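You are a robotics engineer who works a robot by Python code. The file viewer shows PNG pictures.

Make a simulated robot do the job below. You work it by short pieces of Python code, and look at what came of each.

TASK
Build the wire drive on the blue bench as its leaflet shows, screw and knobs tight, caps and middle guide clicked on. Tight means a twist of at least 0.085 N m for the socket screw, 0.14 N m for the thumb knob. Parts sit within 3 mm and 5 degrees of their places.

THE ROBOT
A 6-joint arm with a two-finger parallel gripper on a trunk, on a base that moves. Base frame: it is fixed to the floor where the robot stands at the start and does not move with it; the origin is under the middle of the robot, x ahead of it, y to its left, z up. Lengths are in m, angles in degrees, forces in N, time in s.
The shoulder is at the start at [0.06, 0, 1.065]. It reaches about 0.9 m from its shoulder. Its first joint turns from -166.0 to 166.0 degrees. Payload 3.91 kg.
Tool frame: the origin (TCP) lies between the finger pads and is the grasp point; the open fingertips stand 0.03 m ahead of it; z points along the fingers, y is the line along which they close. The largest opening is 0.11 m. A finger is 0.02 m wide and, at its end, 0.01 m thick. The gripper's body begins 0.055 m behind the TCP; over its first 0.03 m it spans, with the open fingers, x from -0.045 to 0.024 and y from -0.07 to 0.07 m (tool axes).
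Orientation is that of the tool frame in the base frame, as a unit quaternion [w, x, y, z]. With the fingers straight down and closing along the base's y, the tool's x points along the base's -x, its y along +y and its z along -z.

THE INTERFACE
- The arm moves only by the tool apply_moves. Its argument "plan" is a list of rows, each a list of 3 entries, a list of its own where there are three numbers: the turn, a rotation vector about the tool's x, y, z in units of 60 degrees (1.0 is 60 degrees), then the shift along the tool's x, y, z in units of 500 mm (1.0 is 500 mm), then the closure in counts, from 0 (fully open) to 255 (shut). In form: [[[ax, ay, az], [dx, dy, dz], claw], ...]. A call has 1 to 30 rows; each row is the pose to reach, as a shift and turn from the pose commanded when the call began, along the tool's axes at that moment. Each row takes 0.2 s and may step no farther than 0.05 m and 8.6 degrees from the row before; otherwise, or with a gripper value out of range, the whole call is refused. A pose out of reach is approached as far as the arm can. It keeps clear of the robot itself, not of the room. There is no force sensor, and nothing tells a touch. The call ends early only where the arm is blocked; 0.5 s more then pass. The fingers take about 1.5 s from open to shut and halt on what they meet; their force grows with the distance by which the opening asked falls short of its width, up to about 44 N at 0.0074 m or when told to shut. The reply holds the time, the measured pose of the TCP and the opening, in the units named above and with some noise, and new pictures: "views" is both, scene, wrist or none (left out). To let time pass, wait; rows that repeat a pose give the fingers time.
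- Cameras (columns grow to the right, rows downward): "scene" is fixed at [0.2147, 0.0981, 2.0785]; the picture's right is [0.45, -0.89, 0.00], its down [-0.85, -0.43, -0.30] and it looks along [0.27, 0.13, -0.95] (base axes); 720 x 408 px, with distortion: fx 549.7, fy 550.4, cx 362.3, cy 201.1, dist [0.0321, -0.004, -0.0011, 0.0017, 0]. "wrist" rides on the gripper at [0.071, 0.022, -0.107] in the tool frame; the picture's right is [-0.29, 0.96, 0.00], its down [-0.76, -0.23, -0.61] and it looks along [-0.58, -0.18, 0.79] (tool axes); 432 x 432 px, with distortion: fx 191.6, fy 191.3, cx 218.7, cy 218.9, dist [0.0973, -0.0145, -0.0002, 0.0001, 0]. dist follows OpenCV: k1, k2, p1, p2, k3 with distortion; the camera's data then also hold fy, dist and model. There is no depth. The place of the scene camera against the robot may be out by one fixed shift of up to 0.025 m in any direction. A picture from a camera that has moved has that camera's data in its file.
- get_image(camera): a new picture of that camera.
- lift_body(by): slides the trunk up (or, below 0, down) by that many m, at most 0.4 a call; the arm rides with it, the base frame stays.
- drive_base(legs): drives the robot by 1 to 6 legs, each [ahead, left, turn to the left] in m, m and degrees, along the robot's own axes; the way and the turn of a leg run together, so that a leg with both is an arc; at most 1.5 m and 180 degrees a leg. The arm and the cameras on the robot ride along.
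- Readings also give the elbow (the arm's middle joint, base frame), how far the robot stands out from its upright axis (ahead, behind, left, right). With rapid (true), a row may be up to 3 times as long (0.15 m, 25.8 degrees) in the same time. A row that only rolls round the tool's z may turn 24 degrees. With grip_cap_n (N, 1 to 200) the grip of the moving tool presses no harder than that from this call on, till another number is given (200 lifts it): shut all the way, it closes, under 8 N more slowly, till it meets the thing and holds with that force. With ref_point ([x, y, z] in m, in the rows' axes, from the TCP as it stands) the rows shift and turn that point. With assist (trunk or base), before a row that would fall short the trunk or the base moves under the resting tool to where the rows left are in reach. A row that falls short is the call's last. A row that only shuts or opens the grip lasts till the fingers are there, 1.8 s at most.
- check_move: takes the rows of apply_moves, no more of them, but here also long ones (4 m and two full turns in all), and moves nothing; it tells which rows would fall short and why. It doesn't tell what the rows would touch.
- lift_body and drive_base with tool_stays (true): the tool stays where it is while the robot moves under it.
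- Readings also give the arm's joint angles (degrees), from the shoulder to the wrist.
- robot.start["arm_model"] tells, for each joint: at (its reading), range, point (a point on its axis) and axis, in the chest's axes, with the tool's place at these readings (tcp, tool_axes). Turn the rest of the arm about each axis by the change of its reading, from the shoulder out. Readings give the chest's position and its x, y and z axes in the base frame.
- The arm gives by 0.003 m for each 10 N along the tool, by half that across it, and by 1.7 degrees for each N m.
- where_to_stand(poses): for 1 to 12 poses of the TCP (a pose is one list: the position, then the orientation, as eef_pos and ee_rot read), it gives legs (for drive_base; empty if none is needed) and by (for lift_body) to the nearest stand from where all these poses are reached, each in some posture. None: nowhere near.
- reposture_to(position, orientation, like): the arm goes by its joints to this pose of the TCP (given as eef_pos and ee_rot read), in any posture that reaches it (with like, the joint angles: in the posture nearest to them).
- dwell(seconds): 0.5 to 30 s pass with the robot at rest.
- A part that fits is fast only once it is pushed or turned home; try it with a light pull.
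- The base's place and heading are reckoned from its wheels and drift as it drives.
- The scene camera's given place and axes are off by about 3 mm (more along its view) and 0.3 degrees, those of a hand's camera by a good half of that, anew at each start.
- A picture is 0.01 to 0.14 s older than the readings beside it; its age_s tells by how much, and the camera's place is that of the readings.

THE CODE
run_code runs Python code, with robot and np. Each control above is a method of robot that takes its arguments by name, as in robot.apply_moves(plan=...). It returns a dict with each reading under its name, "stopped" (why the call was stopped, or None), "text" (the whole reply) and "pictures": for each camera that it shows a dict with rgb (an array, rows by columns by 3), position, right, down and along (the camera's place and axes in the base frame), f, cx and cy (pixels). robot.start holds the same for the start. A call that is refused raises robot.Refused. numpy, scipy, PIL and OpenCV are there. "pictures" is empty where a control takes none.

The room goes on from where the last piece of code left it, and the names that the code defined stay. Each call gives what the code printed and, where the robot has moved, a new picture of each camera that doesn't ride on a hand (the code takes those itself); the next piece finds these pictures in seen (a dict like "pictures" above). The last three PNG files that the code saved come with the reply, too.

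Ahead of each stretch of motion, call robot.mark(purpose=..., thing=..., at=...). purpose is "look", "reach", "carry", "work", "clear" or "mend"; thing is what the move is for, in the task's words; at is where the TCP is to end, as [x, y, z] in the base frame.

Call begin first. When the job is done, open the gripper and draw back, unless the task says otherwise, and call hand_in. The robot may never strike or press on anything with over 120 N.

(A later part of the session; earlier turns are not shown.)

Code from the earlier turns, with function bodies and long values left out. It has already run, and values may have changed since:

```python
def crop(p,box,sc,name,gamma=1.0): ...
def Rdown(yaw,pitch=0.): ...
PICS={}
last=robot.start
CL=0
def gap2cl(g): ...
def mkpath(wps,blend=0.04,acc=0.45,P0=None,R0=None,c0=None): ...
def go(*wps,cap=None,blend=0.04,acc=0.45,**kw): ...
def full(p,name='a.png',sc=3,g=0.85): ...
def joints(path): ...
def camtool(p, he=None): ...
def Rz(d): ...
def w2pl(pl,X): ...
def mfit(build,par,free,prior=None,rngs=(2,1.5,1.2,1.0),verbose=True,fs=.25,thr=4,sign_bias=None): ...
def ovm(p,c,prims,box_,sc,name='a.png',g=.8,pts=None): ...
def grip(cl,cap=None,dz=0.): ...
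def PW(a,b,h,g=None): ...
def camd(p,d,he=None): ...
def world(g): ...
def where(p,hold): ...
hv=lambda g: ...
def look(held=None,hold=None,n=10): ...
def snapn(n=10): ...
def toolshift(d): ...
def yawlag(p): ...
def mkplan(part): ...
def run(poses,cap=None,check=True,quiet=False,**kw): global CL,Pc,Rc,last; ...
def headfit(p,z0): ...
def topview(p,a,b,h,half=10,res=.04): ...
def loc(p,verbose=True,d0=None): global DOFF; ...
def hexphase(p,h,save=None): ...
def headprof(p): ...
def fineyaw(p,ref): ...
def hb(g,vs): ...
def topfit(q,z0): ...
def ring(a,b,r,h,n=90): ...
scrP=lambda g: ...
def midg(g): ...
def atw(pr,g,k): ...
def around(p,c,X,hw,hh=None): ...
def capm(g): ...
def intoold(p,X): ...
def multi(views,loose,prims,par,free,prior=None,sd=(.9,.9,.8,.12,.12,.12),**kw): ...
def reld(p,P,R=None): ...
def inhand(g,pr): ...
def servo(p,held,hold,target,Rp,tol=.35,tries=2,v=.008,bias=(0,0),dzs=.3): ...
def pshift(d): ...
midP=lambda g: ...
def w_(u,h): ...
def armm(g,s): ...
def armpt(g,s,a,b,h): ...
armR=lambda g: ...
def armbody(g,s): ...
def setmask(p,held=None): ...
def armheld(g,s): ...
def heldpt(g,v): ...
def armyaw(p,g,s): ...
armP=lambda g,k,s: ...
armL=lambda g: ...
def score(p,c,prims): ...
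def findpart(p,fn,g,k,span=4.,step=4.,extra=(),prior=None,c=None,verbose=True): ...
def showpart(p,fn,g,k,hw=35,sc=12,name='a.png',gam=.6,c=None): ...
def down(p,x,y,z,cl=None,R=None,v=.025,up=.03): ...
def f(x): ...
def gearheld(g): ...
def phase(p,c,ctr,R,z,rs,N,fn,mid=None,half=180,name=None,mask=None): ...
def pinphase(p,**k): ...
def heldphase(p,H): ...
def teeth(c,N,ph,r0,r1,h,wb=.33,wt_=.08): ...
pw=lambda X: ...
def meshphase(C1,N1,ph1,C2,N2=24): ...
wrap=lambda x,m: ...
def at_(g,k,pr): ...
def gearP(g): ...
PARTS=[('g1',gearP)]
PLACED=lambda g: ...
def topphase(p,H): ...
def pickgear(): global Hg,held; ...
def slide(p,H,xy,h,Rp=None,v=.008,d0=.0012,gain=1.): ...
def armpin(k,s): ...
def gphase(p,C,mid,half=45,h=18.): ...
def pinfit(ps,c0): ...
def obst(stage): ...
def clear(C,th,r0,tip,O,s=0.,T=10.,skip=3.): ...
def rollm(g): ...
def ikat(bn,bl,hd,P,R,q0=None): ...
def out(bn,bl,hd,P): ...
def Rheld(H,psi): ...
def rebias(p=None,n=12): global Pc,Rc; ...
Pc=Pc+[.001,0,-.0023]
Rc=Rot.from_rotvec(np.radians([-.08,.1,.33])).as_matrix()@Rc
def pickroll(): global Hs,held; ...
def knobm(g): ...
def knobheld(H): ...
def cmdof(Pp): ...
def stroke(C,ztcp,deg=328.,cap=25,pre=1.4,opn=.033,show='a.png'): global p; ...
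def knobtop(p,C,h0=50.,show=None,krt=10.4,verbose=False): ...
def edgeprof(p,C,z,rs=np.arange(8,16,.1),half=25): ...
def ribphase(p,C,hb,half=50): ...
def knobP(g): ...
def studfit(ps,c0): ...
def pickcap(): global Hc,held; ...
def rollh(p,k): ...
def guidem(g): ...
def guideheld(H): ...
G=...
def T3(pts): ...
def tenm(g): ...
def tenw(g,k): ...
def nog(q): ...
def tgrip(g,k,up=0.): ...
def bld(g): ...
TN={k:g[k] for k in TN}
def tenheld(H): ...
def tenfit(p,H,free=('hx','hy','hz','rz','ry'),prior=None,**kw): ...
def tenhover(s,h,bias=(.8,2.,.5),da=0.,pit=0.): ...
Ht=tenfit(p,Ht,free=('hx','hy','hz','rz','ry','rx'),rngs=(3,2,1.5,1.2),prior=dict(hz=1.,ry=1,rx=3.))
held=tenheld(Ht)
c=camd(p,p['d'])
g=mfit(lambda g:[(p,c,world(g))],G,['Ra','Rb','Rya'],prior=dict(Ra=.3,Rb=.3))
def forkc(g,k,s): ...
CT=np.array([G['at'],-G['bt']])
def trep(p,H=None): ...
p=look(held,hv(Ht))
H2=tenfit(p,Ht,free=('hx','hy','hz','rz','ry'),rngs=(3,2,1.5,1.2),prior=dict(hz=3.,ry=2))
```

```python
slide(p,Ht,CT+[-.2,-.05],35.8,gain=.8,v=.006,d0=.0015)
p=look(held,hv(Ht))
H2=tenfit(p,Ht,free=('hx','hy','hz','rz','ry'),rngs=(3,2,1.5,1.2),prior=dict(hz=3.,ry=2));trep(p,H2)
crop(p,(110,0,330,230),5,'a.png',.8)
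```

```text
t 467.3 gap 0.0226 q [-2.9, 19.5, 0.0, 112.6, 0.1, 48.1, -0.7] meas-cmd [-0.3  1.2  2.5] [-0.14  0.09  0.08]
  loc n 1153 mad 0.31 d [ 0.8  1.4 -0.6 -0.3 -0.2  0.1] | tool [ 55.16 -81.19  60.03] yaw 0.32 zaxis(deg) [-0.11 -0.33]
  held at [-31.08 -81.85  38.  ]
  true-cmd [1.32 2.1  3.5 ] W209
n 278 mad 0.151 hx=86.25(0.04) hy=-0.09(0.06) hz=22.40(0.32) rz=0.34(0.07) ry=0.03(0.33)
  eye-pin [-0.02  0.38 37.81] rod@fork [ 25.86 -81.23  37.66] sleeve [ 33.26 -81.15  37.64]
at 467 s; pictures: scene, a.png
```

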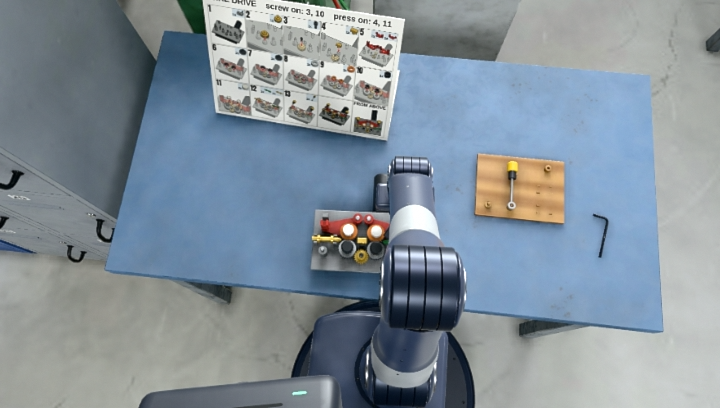

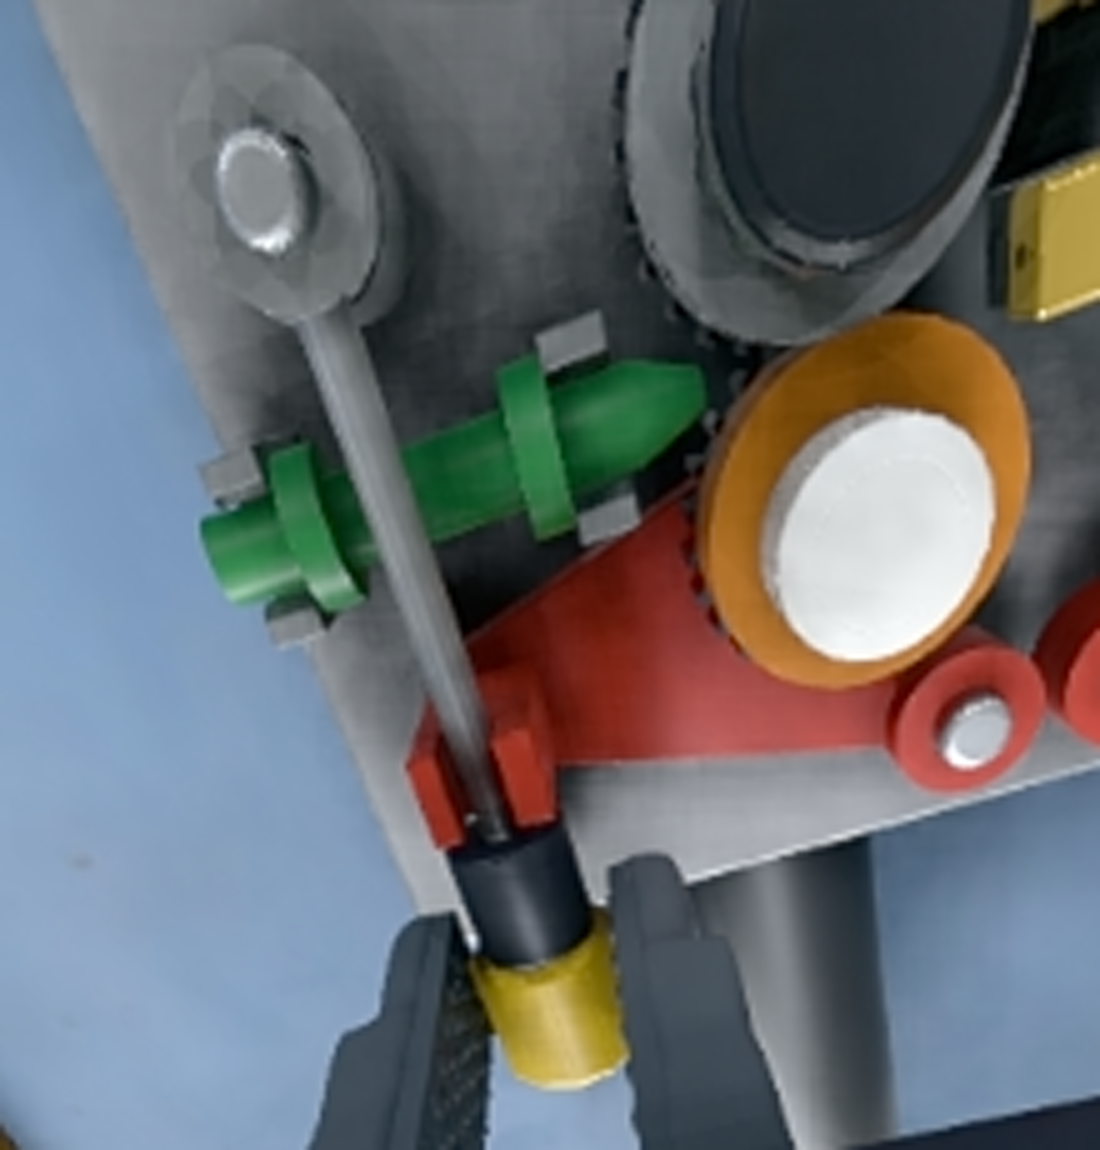

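```python
pS=p
QS=[PICS[k] for k in ['W198','W199','W200','W201','W202','W206']]
g=mfit(lambda g:[(q,camd(q,q['d']),world(g)) for q in QS],G,['ar','rx','ry','hr','ht','htp','at'],rngs=(1.5,1.2,1.0))
q=PICS['W201'];ovm(nog(q),camd(q,q['d']),world(g),(145,170,205,230),16,'a.png')
ims=[robot.get_image(camera='scene')['pictures']['scene']['rgb'].astype(float) for i in range(12)]
im=np.mean(ims,0)[145:230,470:570]
import cv2
from PIL import Image
Image.fromarray(np.clip((cv2.resize(im,None,fx=12,fy=12,interpolation=cv2.INTER_CUBIC)-60)*1.5,0,255).astype(np.uint8)).save('b.png')
ovm(nog(p),camd(p,p['d']),world(g),(130,0,230,80),12,'c.png')
```

```text
n 7128 mad 0.206 ar=47.04(0.06) rx=3.60(0.04) ry=6.89(0.05) hr=26.45(0.15) ht=30.88(0.10) htp=46.63(0.14) at=-31.12(0.03)
at 467 s; pictures: a.png, b.png, c.png
```

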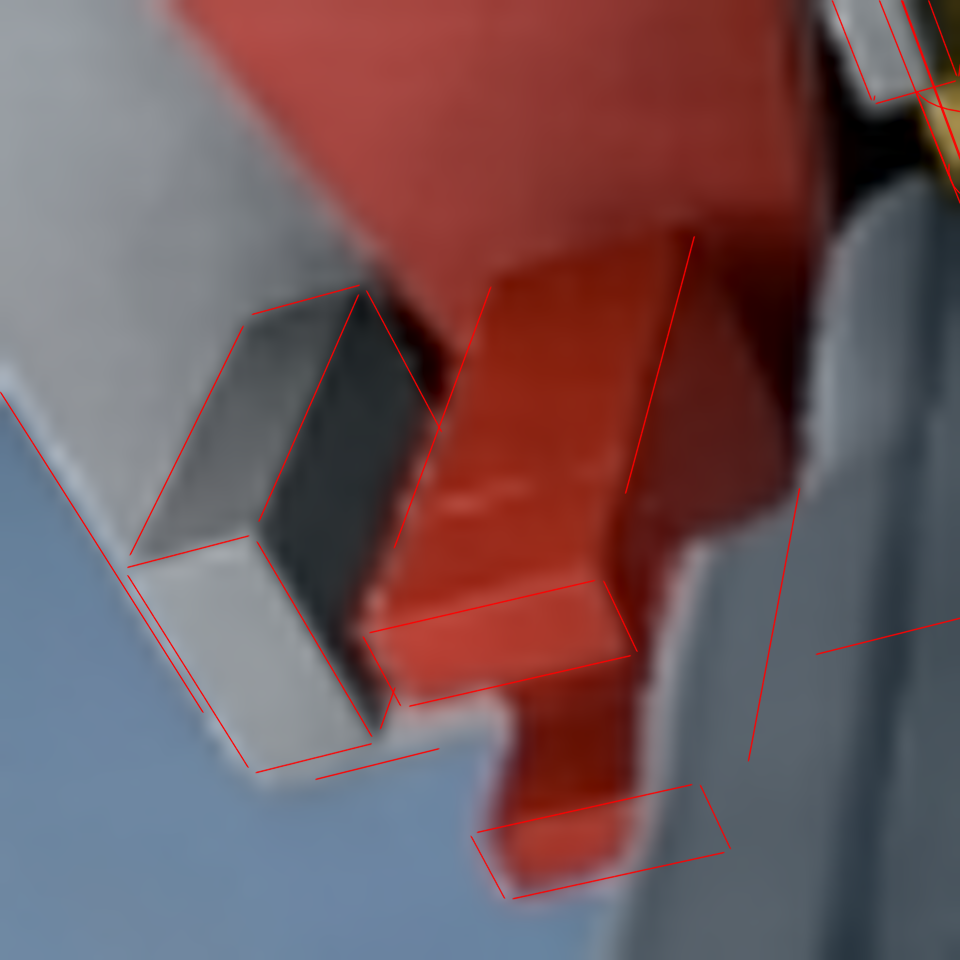

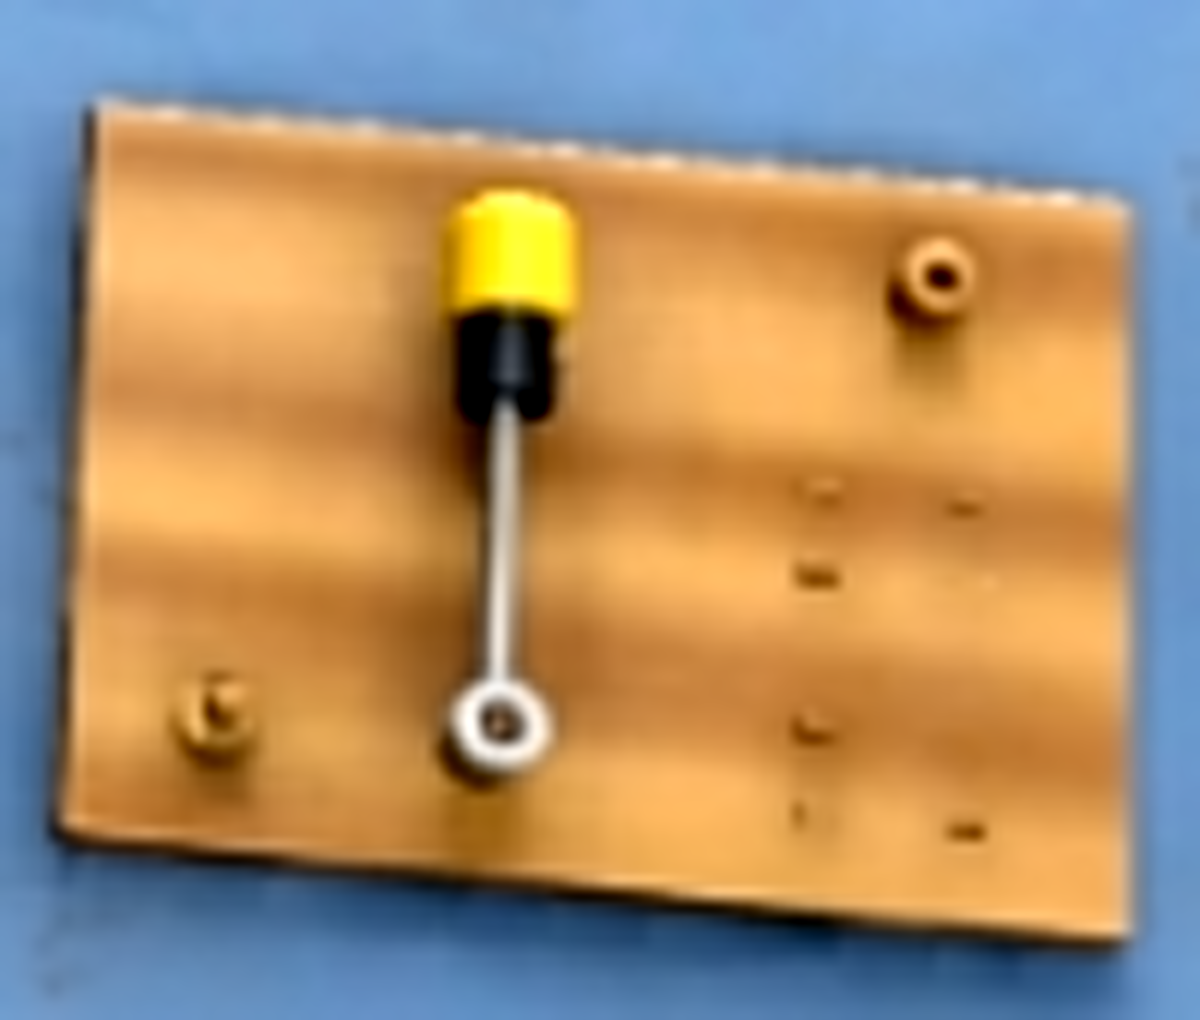

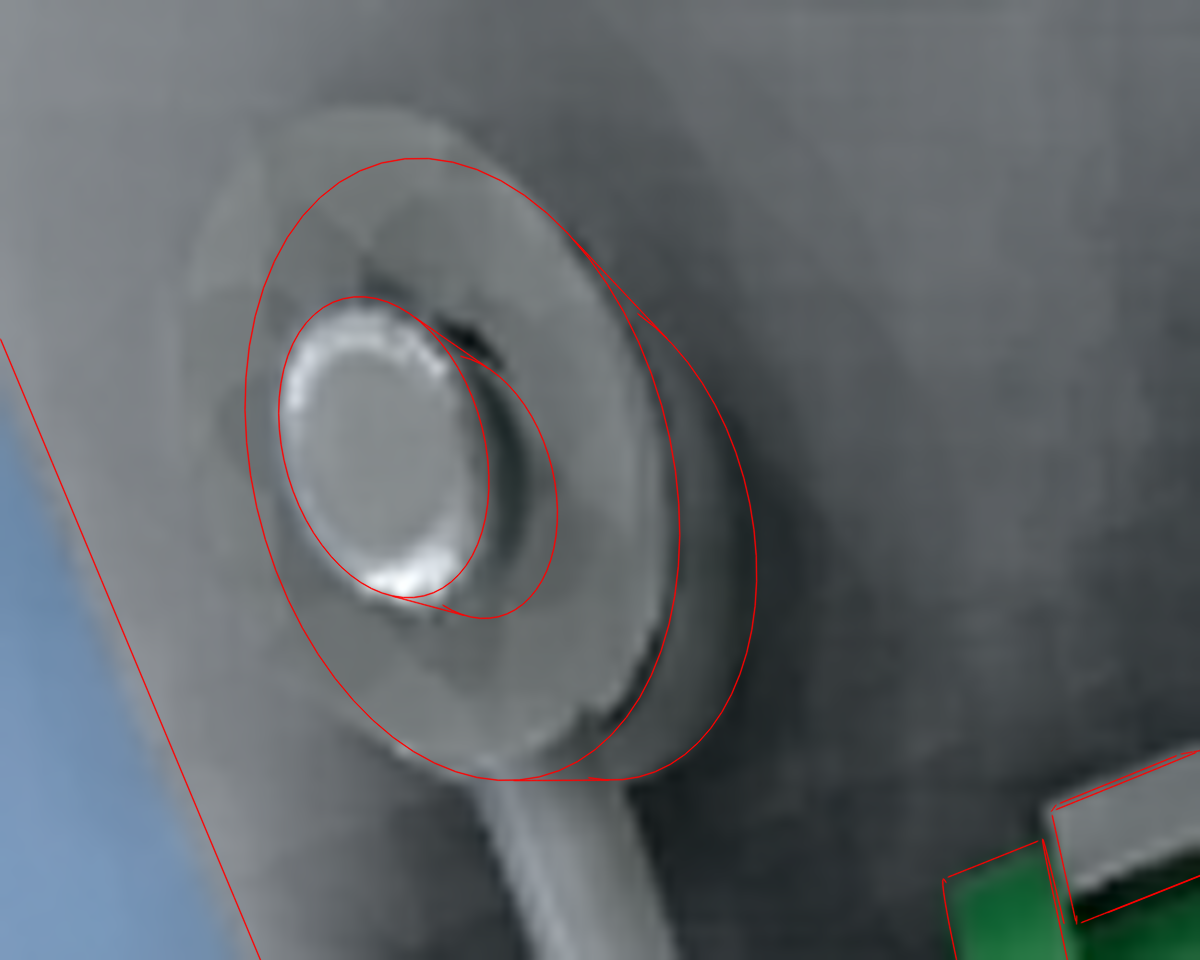

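```python
K=1.019
for k in ['er','eh0','eh','ei','rr','s0','slr','s1','knr','k1','k2']: TN[k]*=K
P1=Pc+[0,0,.0015]
robot.mark(purpose='clear',thing='tensioner',at=(P1+[0,0,.05]).tolist())
run([(P1,Rc,CL),(P1,Rc,gap2cl(.033))])
go(dict(P=P1+[0,0,.02],v=.014,b=.005),dict(P=P1+[0,0,.05],v=.03))
p=look()
G.update({k:TN[k] for k in ['er','eh0','eh','ei','rr','s0','slr','s1','knr','kch','k1','k2']})
G.update(n1a=G['at'],n1b=-G['bt'],n1h=35.8,n1ya=.5)
PARTS.append(('n1',tenm))
c=camd(p,p['d'])
g=mfit(lambda g:[(p,c,world(g))],G,['n1a','n1b','n1h','n1ya'])
ovm(p,c,world(g),(120,10,330,230),5,'a.png')
```

```text
t 468.3 gap 0.0327 q [-3.0, 19.4, 0.0, 112.7, 0.0, 48.1, -0.6] meas-cmd [-0.8  1.6  0.2] [-0.16  0.2   0.08]
t 469.5 gap 0.0327 q [-2.9, 13.3, 0.0, 109.3, 0.0, 57.6, -0.7] meas-cmd [-1.  -0.9  0.8] [-0.14  0.09  0.08]
  loc n 1630 mad 0.28 d [-1.1  1.9  0.8 -0.  -0.2  0. ] | tool [ 53.58 -81.6  108.67] yaw 0.24 zaxis(deg) [ 0.   -0.17]
  true-cmd [-0.27  1.68  0.64] W210
n 1803 mad 0.181 n1a=-31.52(0.04) n1b=-82.21(0.05) n1h=34.00(0.20) n1ya=0.47(0.06)
at 469 s; pictures: scene, a.png
```

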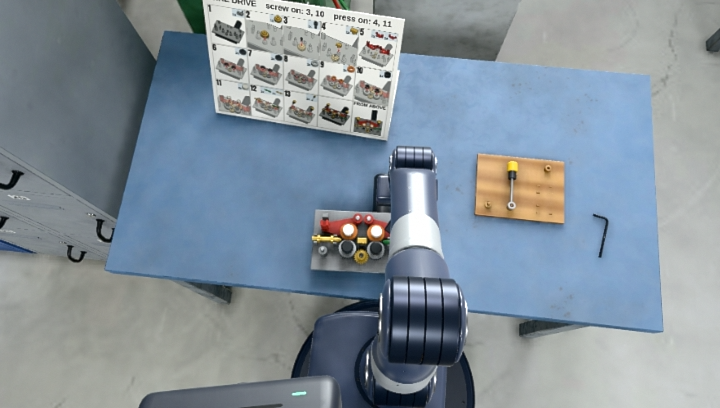

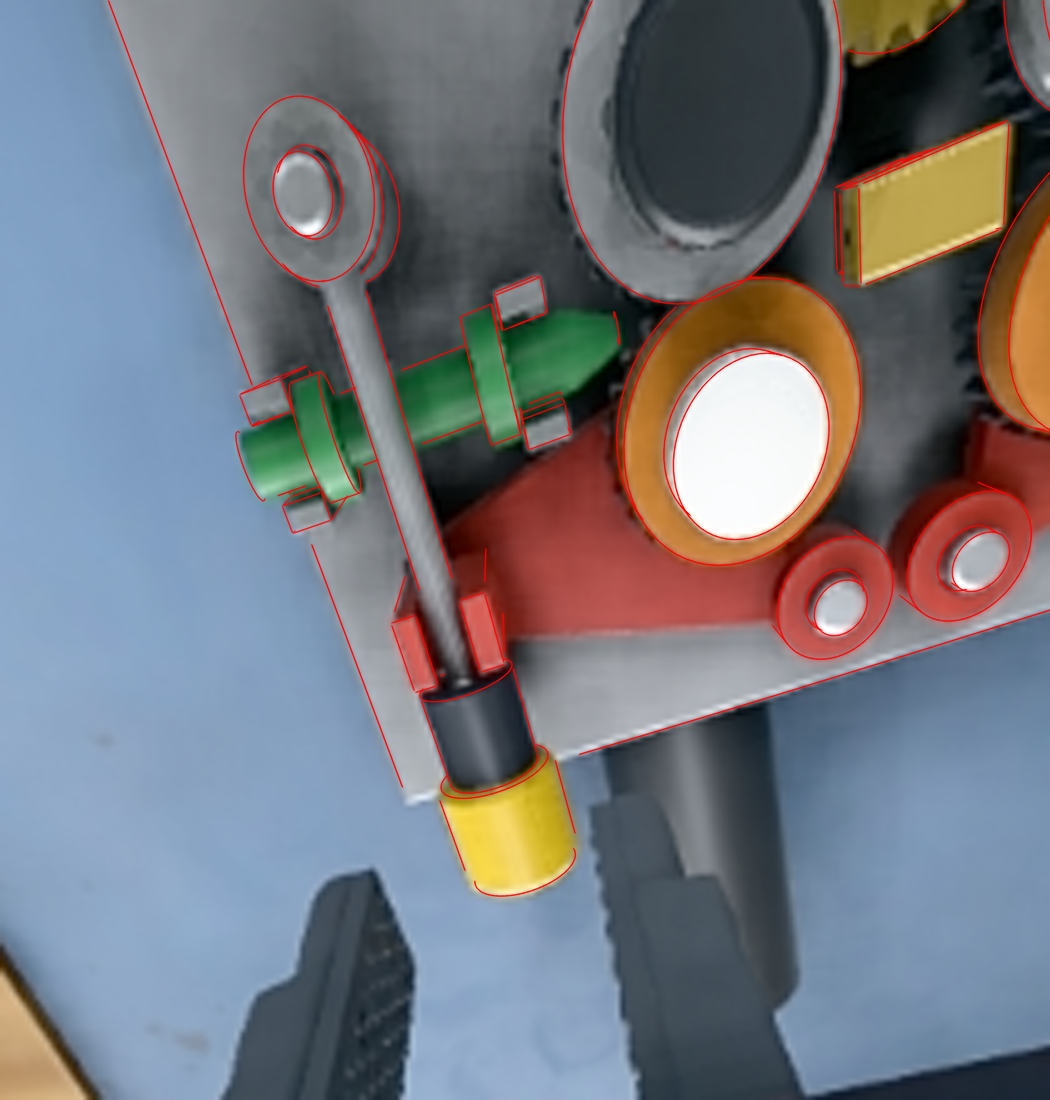

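```python
for k in ['er','eh0','eh','ei','rr','s0','slr','s1','knr','k1','k2']: TN[k]*=1.014/K;G[k]=TN[k]
g=mfit(lambda g:[(p,c,world(g))],G,['n1a','n1b','n1h','n1ya']);G.update({k:g[k] for k in ['n1a','n1b','n1h','n1ya']})
TN['t2z']=880.4;GZ=24.;GX=86.5
Pt=tgrip(TN,'t2',31)-[.0015,.0008,.001];Rt=Rdown(20.65)
P0=Pc.copy()
wps=[dict(P=P0+(Pt-P0)*[.25,.25,0]+[0,0,.005],b=.05),dict(P=Pt+[-.006,.008,.035],R=Rt,cl=gap2cl(.035),b=.04),dict(P=Pt,R=Rt,v=.025)]
path=mkpath(wps);J=joints(path);print(len(path));print(J[::3].round(1))
for P,R,c_ in path: print(w2pl([G['x'],G['y'],G['z'],G['yaw']],P).round(0),end=' ')
robot.mark(purpose='reach',thing='tensioner',at=tgrip(TN,'t2').tolist())
run(path)
p=snapn();pT2=p
Ht=tenfit(p,dict(TN,hx=GX,hy=0,hz=GZ+31,rx=0,ry=0,rz=0),free=('hx','hy','hz','rz'),rngs=(5,4,3,2,1.5,1.2),prior=dict(hz=3))
ovm(nog(p),camtool(p),tenheld(Ht),(100,0,380,230),4,'a.png')
```

```text
n 1812 mad 0.182 n1a=-31.45(0.04) n1b=-82.11(0.05) n1h=34.89(0.20) n1ya=0.48(0.06)
10
[[ -1.4  14.1   0.  108.5   0.   57.4  -1.9   0. ]
 [ 13.   24.3   0.   96.5   0.   59.2 -15.4   0. ]
 [ 23.5  39.9   0.   77.8   0.   62.3 -23.8   0. ]
 [ 26.2  47.5   0.   72.5   0.   60.  -26.    0. ]]
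[ 58. -91. 109.] [  71. -116.  111.] [  91. -153.  110.] [ 111. -191.  101.] [ 132. -229.   91.] [ 152. -266.   80.] [ 172. -303.   70.] [ 185. -328.   58.] [ 188. -336.   37.] [ 188. -338.   29.] t 472.4 gap 0.0337 q [25.9, 47.3, 0.0, 72.9, -0.1, 59.8, -25.9] meas-cmd [ 0.4  2.3 -1.7] [-0.11 -0.02  0.33]
  W211 [771.8   5.5 933.5]
n 313 mad 0.142 hx=86.30(0.03) hy=-1.89(0.04) hz=54.10(0.15) rz=-0.16(0.05)
at 472 s; pictures: scene, a.png
```

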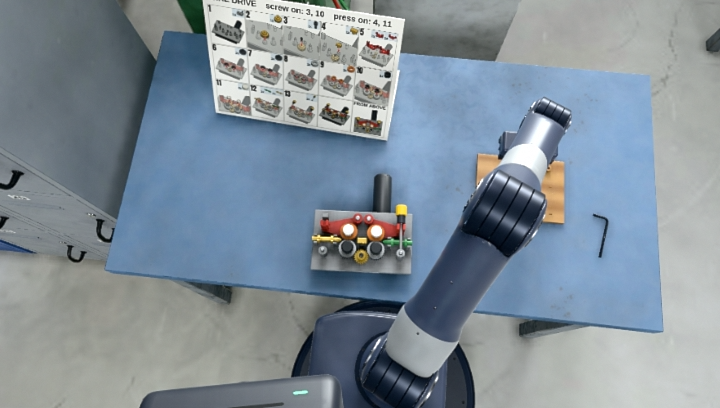

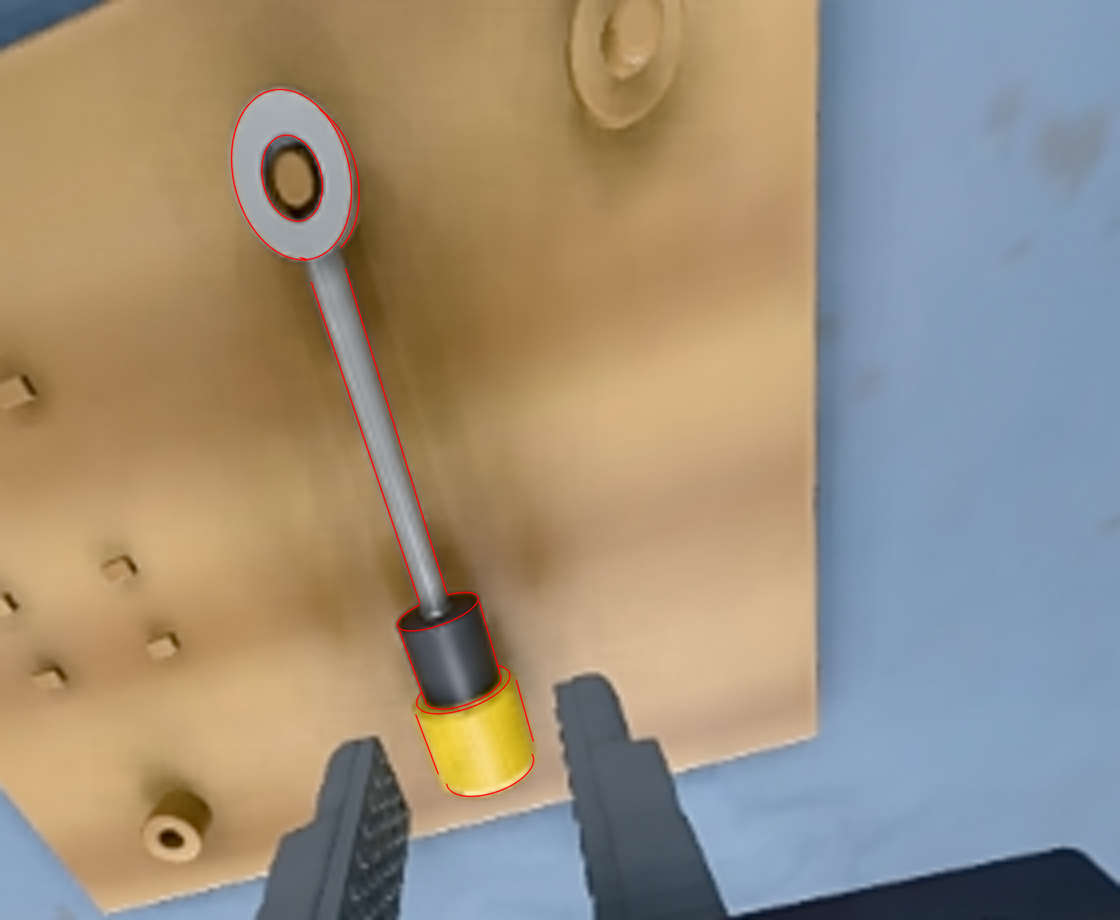

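```python
t_=heldpt(Ht,(GX,0,0));print(t_)
P=toolshift([t_[0],t_[1],t_[2]-GZ])
go(dict(P=P+[0,0,.02],v=.02,b=.006),dict(P=P,v=.014,cl=gap2cl(.031)))
p=snapn()
Ht=tenfit(p,dict(TN,hx=GX,hy=0,hz=GZ,rx=0,ry=0,rz=0),rngs=(4,3,2,1.5,1.2))
print(heldpt(Ht,(GX,0,0)))
ovm(nog(p),camtool(p),tenheld(Ht),(110,0,310,230),4,'a.png')
```

```text
[-0.1971 -2.13   54.1047]
t 473.3 gap 0.0304 q [26.1, 50.3, 0.0, 73.4, -0.1, 56.5, -26.1] meas-cmd [-0.1  1.8 -0.2] [-0.02  0.11  0.2 ]
  W212 [772.8   4.8 903.3]
n 319 mad 0.118 hx=86.42(0.03) hy=0.09(0.04) hz=24.21(0.23) rz=-0.27(0.05) ry=-0.11(0.21)
[-0.0741 -0.3227 24.05  ]
at 473 s; pictures: scene, a.png
```

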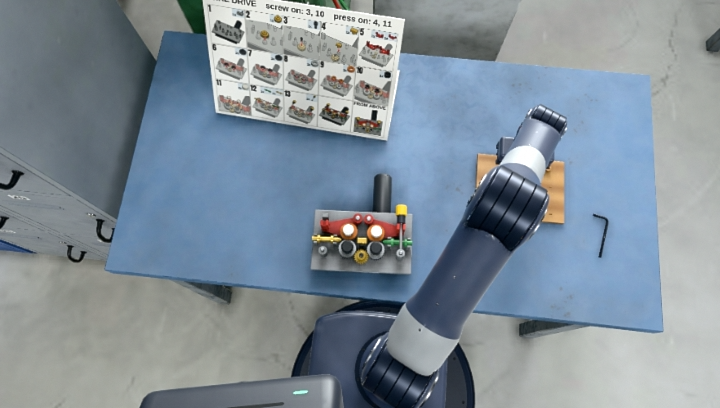

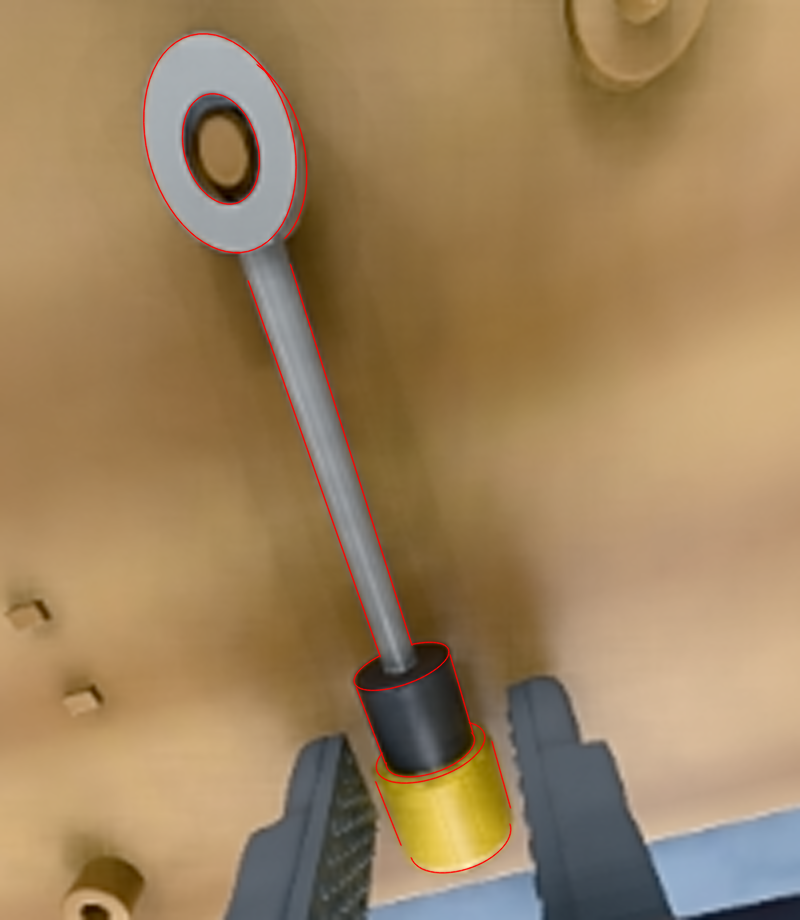

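```python
grip(255,cap=30)
p=snapn()
Ht=tenfit(p,Ht,free=('hx','hy','hz','rz','ry','rx'),rngs=(3,2,1.5,1.2),prior=dict(hz=1.,ry=.5,rx=3.))
held=tenheld(Ht)
assert .021<last['finger_gap']<.024 and abs(Ht['hy'])<1.5 and abs(Ht['rx'])<4
Pt,Rt=tenhover(1,59,bias=(.7,2.8,.6),da=.5)
P0=Pc.copy();zc=PW(0,0,112)[2]
wps=[dict(P=P0+[0,0,.014],v=.008,b=.004),dict(P=P0+[0,0,.05],v=.025,b=.015),dict(P=np.r_[P0[:2]+(Pt-P0)[:2]*.2,zc],b=.06),dict(P=np.r_[Pt[:2],zc],R=Rt,b=.02),dict(P=Pt,v=.015)]
path=mkpath(wps);J=joints(path);print(len(path));print(J[::3].round(1))
for P,R,c_ in path: print(w2pl([G['x'],G['y'],G['z'],G['yaw']],P+R@hv(Ht)/1000).round(0),end=' ')
robot.mark(purpose='carry',thing='tensioner',at=(Pt-[0,0,.023]).tolist())
run(path)
p=look(held,hv(Ht))
Ht=tenfit(p,Ht,free=('hx','hy','hz','rz','ry','rx'),rngs=(3,2,1.5,1.2),prior=dict(hz=1.,ry=1,rx=3.));held=tenheld(Ht)
CT=np.array([G['at'],G['bt']]);trep(p)
c=camd(p,p['d'])
g=mfit(lambda g:[(p,c,world(g))],G,['La','Lb','Lya'],prior=dict(La=.3,Lb=.3));print('fork',forkc(g,'L',1))
full(p,'a.png',sc=3)
ovm(nog(p),c,world(g),(130,0,230,80),12,'b.png')
ovm(nog(p),c,world(g),(170,110,250,190),12,'c.png')
```

```text
t 474.6 gap 0.0228 q [26.1, 50.4, 0.0, 73.1, 0.0, 56.7, -26.1] meas-cmd [-0.2  2.7 -1. ] [-0.02  0.11  0.2 ]
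  W213 [774.1   4.9 903.6]
n 290 mad 0.106 hx=87.16(0.03) hy=0.06(0.05) hz=24.71(0.23) rz=0.02(0.06) ry=-0.07(0.22) rx=0.71(0.49)
17
[[ 26.3  49.7   0.   73.    0.   57.3 -26.1   0. ]
 [ 25.9  44.9   0.   72.4   0.   62.6 -25.7   0. ]
 [ 16.2  30.3   0.   85.4   0.   64.3 -16.3   0. ]
 [  0.   21.3   0.   98.1  -0.   60.5  -1.4   0. ]
 [-20.5  17.9   0.  102.7  -0.   59.4  17.7   0. ]
 [-29.7  20.5   0.  103.4  -0.   56.   26.4   0. ]]
[ 101. -335.  -20.] [ 101. -335.  -13.] [ 101. -335.    3.] [ 100. -330.   26.] [  91. -302.   49.] [  79. -266.   72.] [  67. -226.   85.] [  53. -184.   87.] [  40. -142.   87.] [  26. -101.   87.] [ 13. -59.  87.] [ -0. -17.  87.] [-14.  25.  87.] [-25.  61.  87.] [-31.  78.  81.] [-31.  79.  67.] [-31.  79.  58.] t 479.1 gap 0.0228 q [-29.6, 21.6, 0.0, 103.9, 0.4, 54.6, 26.0] meas-cmd [-1.4  1.7  0.3] [-0.1   0.45 -0.03]
  loc n 1967 mad 0.30 d [-0.9  2.9 -0.3 -0.   0.1  0. ] | tool [57.02 82.96 83.01] yaw 0.04 zaxis(deg) [-0.47  0.16]
  held at [-30.34  83.02  59.01]
  true-cmd [ 1.18  3.56 -0.1 ] W214
n 303 mad 0.104 hx=87.10(0.03) hy=0.12(0.05) hz=24.68(0.24) rz=0.01(0.06) ry=-0.08(0.24) rx=0.21(0.47)
  eye-pin [ 0.84  0.83 59.05] rod@fork [26.72 83.13 58.66] sleeve [35.02 83.14 58.6 ]
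n 1942 mad 0.232 La=47.34(0.07) Lb=11.89(0.06) Lya=-1.11(0.11)
fork [27.1823 82.302 ]
at 479 s; pictures: scene, a.png, b.png, c.png
```

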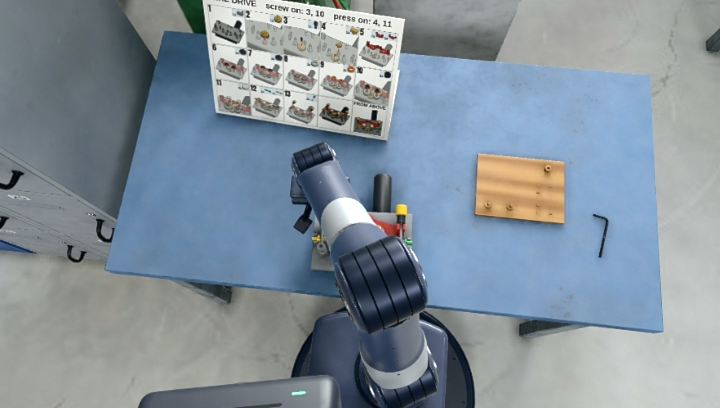

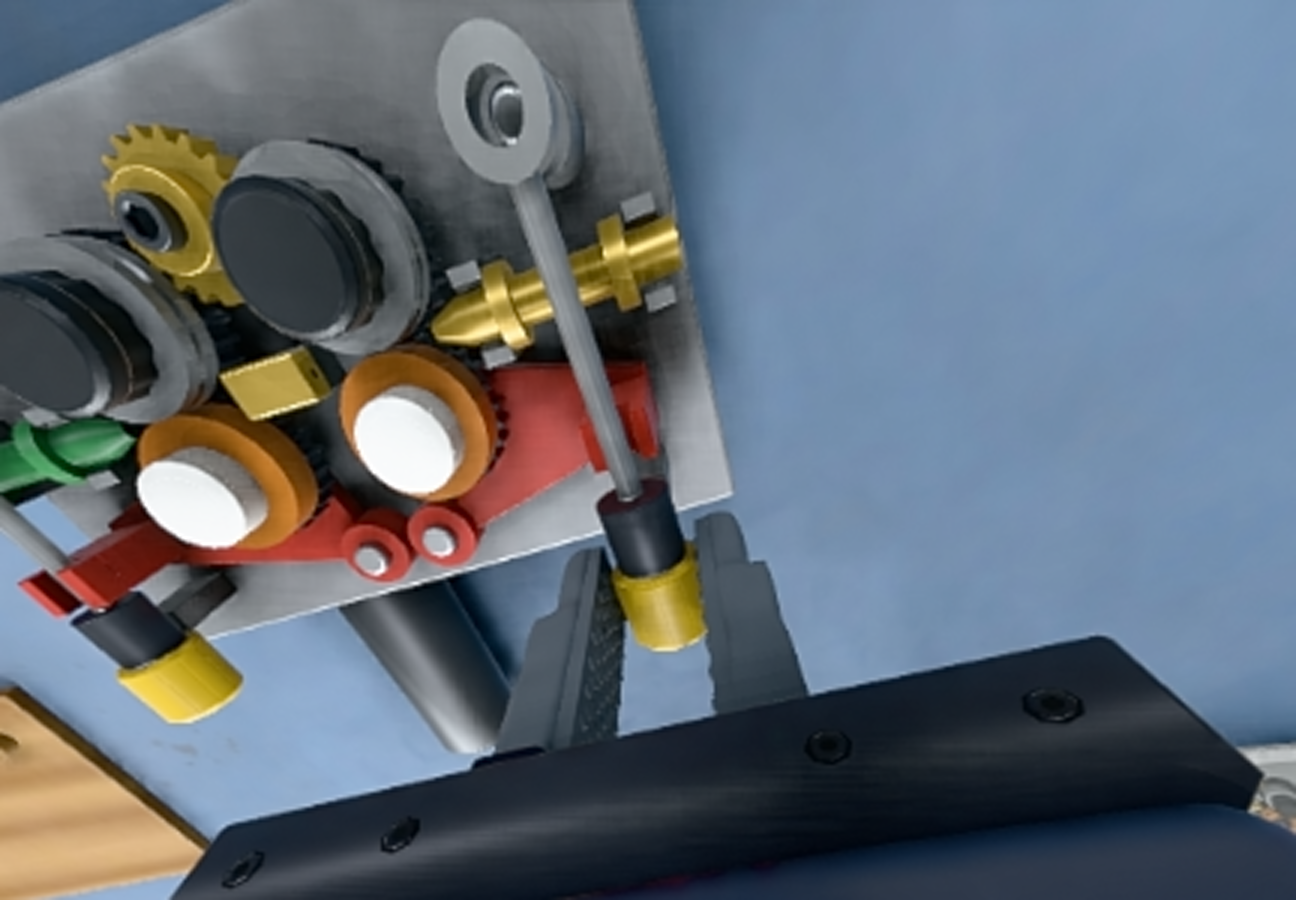

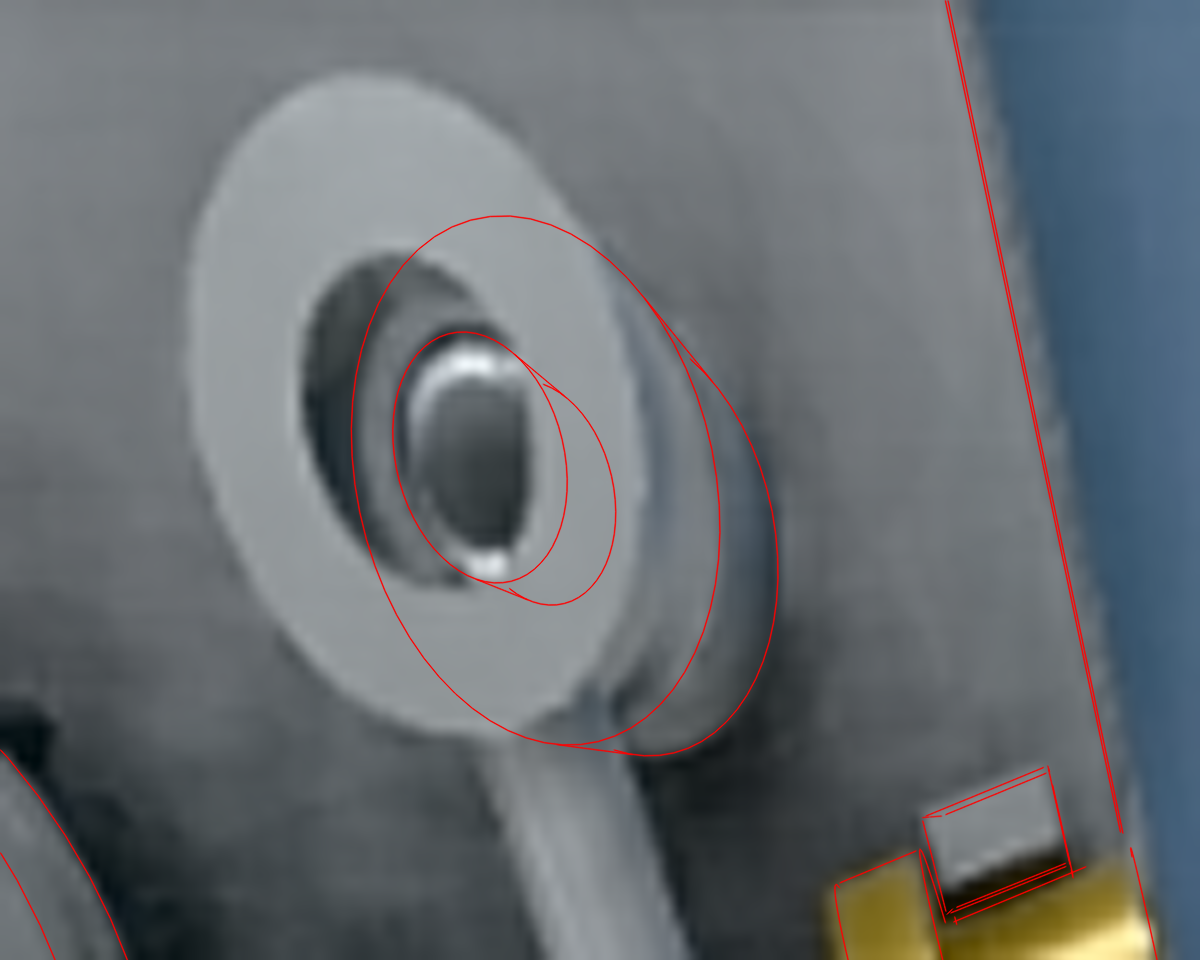

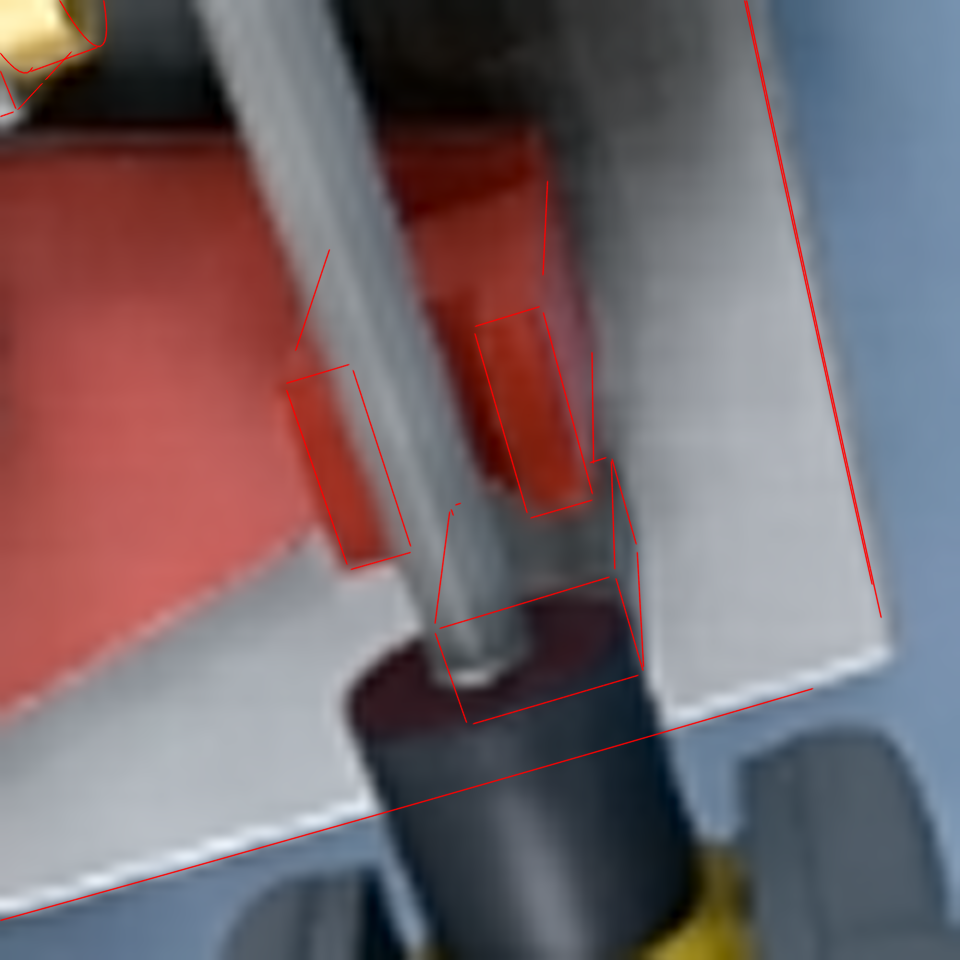

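```python
G.update({k:g[k] for k in ['La','Lb','Lya']})
QS=[PICS['W210'],p]
g=mfit(lambda g:[(q,camd(q,q['d']),world(g)) for q in QS],G,['n1a','n1b','n1h','n1ya','s0','s1','slr','knr','k2'],rngs=(2,1.5,1.2,1.0))
ovm(nog(p),c,world(g),(0,160,100,250),12,'a.png')
slide(p,Ht,CT+[.25,.1],52.7,gain=.8)
p=look(held,hv(Ht));trep(p)
ovm(nog(p),camd(p,p['d']),world(G),(130,0,230,80),10,'b.png')
ovm(nog(p),camd(p,p['d']),world(G),(170,110,250,190),12,'c.png')
```

```text
n 3776 mad 0.193 n1a=-31.37(0.05) n1b=-82.01(0.05) n1h=35.83(0.07) n1ya=0.49(0.05) s0=65.05(0.08) s1=82.38(0.10) slr=8.82(0.05) knr=11.82(0.05) k2=104.11(0.28)
t 479.8 gap 0.0228 q [-29.5, 22.1, 0.0, 104.5, 0.4, 53.5, 25.9] meas-cmd [-0.6  0.8  0.1] [0.02 0.47 0.08]
  loc n 1916 mad 0.29 d [-0.7  2.7 -0.1 -0.   0.1  0.2] | tool [56.34 81.91 77.52] yaw 0.05 zaxis(deg) [-0.41  0.19]
  held at [-30.93  82.04  53.46]
  true-cmd [0.97 3.09 0.75] W215
  eye-pin [ 0.19 -0.22 53.46] rod@fork [26.07 82.09 53.13] sleeve [34.37 82.1  53.09]
at 480 s; pictures: scene, a.png, b.png, c.png
```

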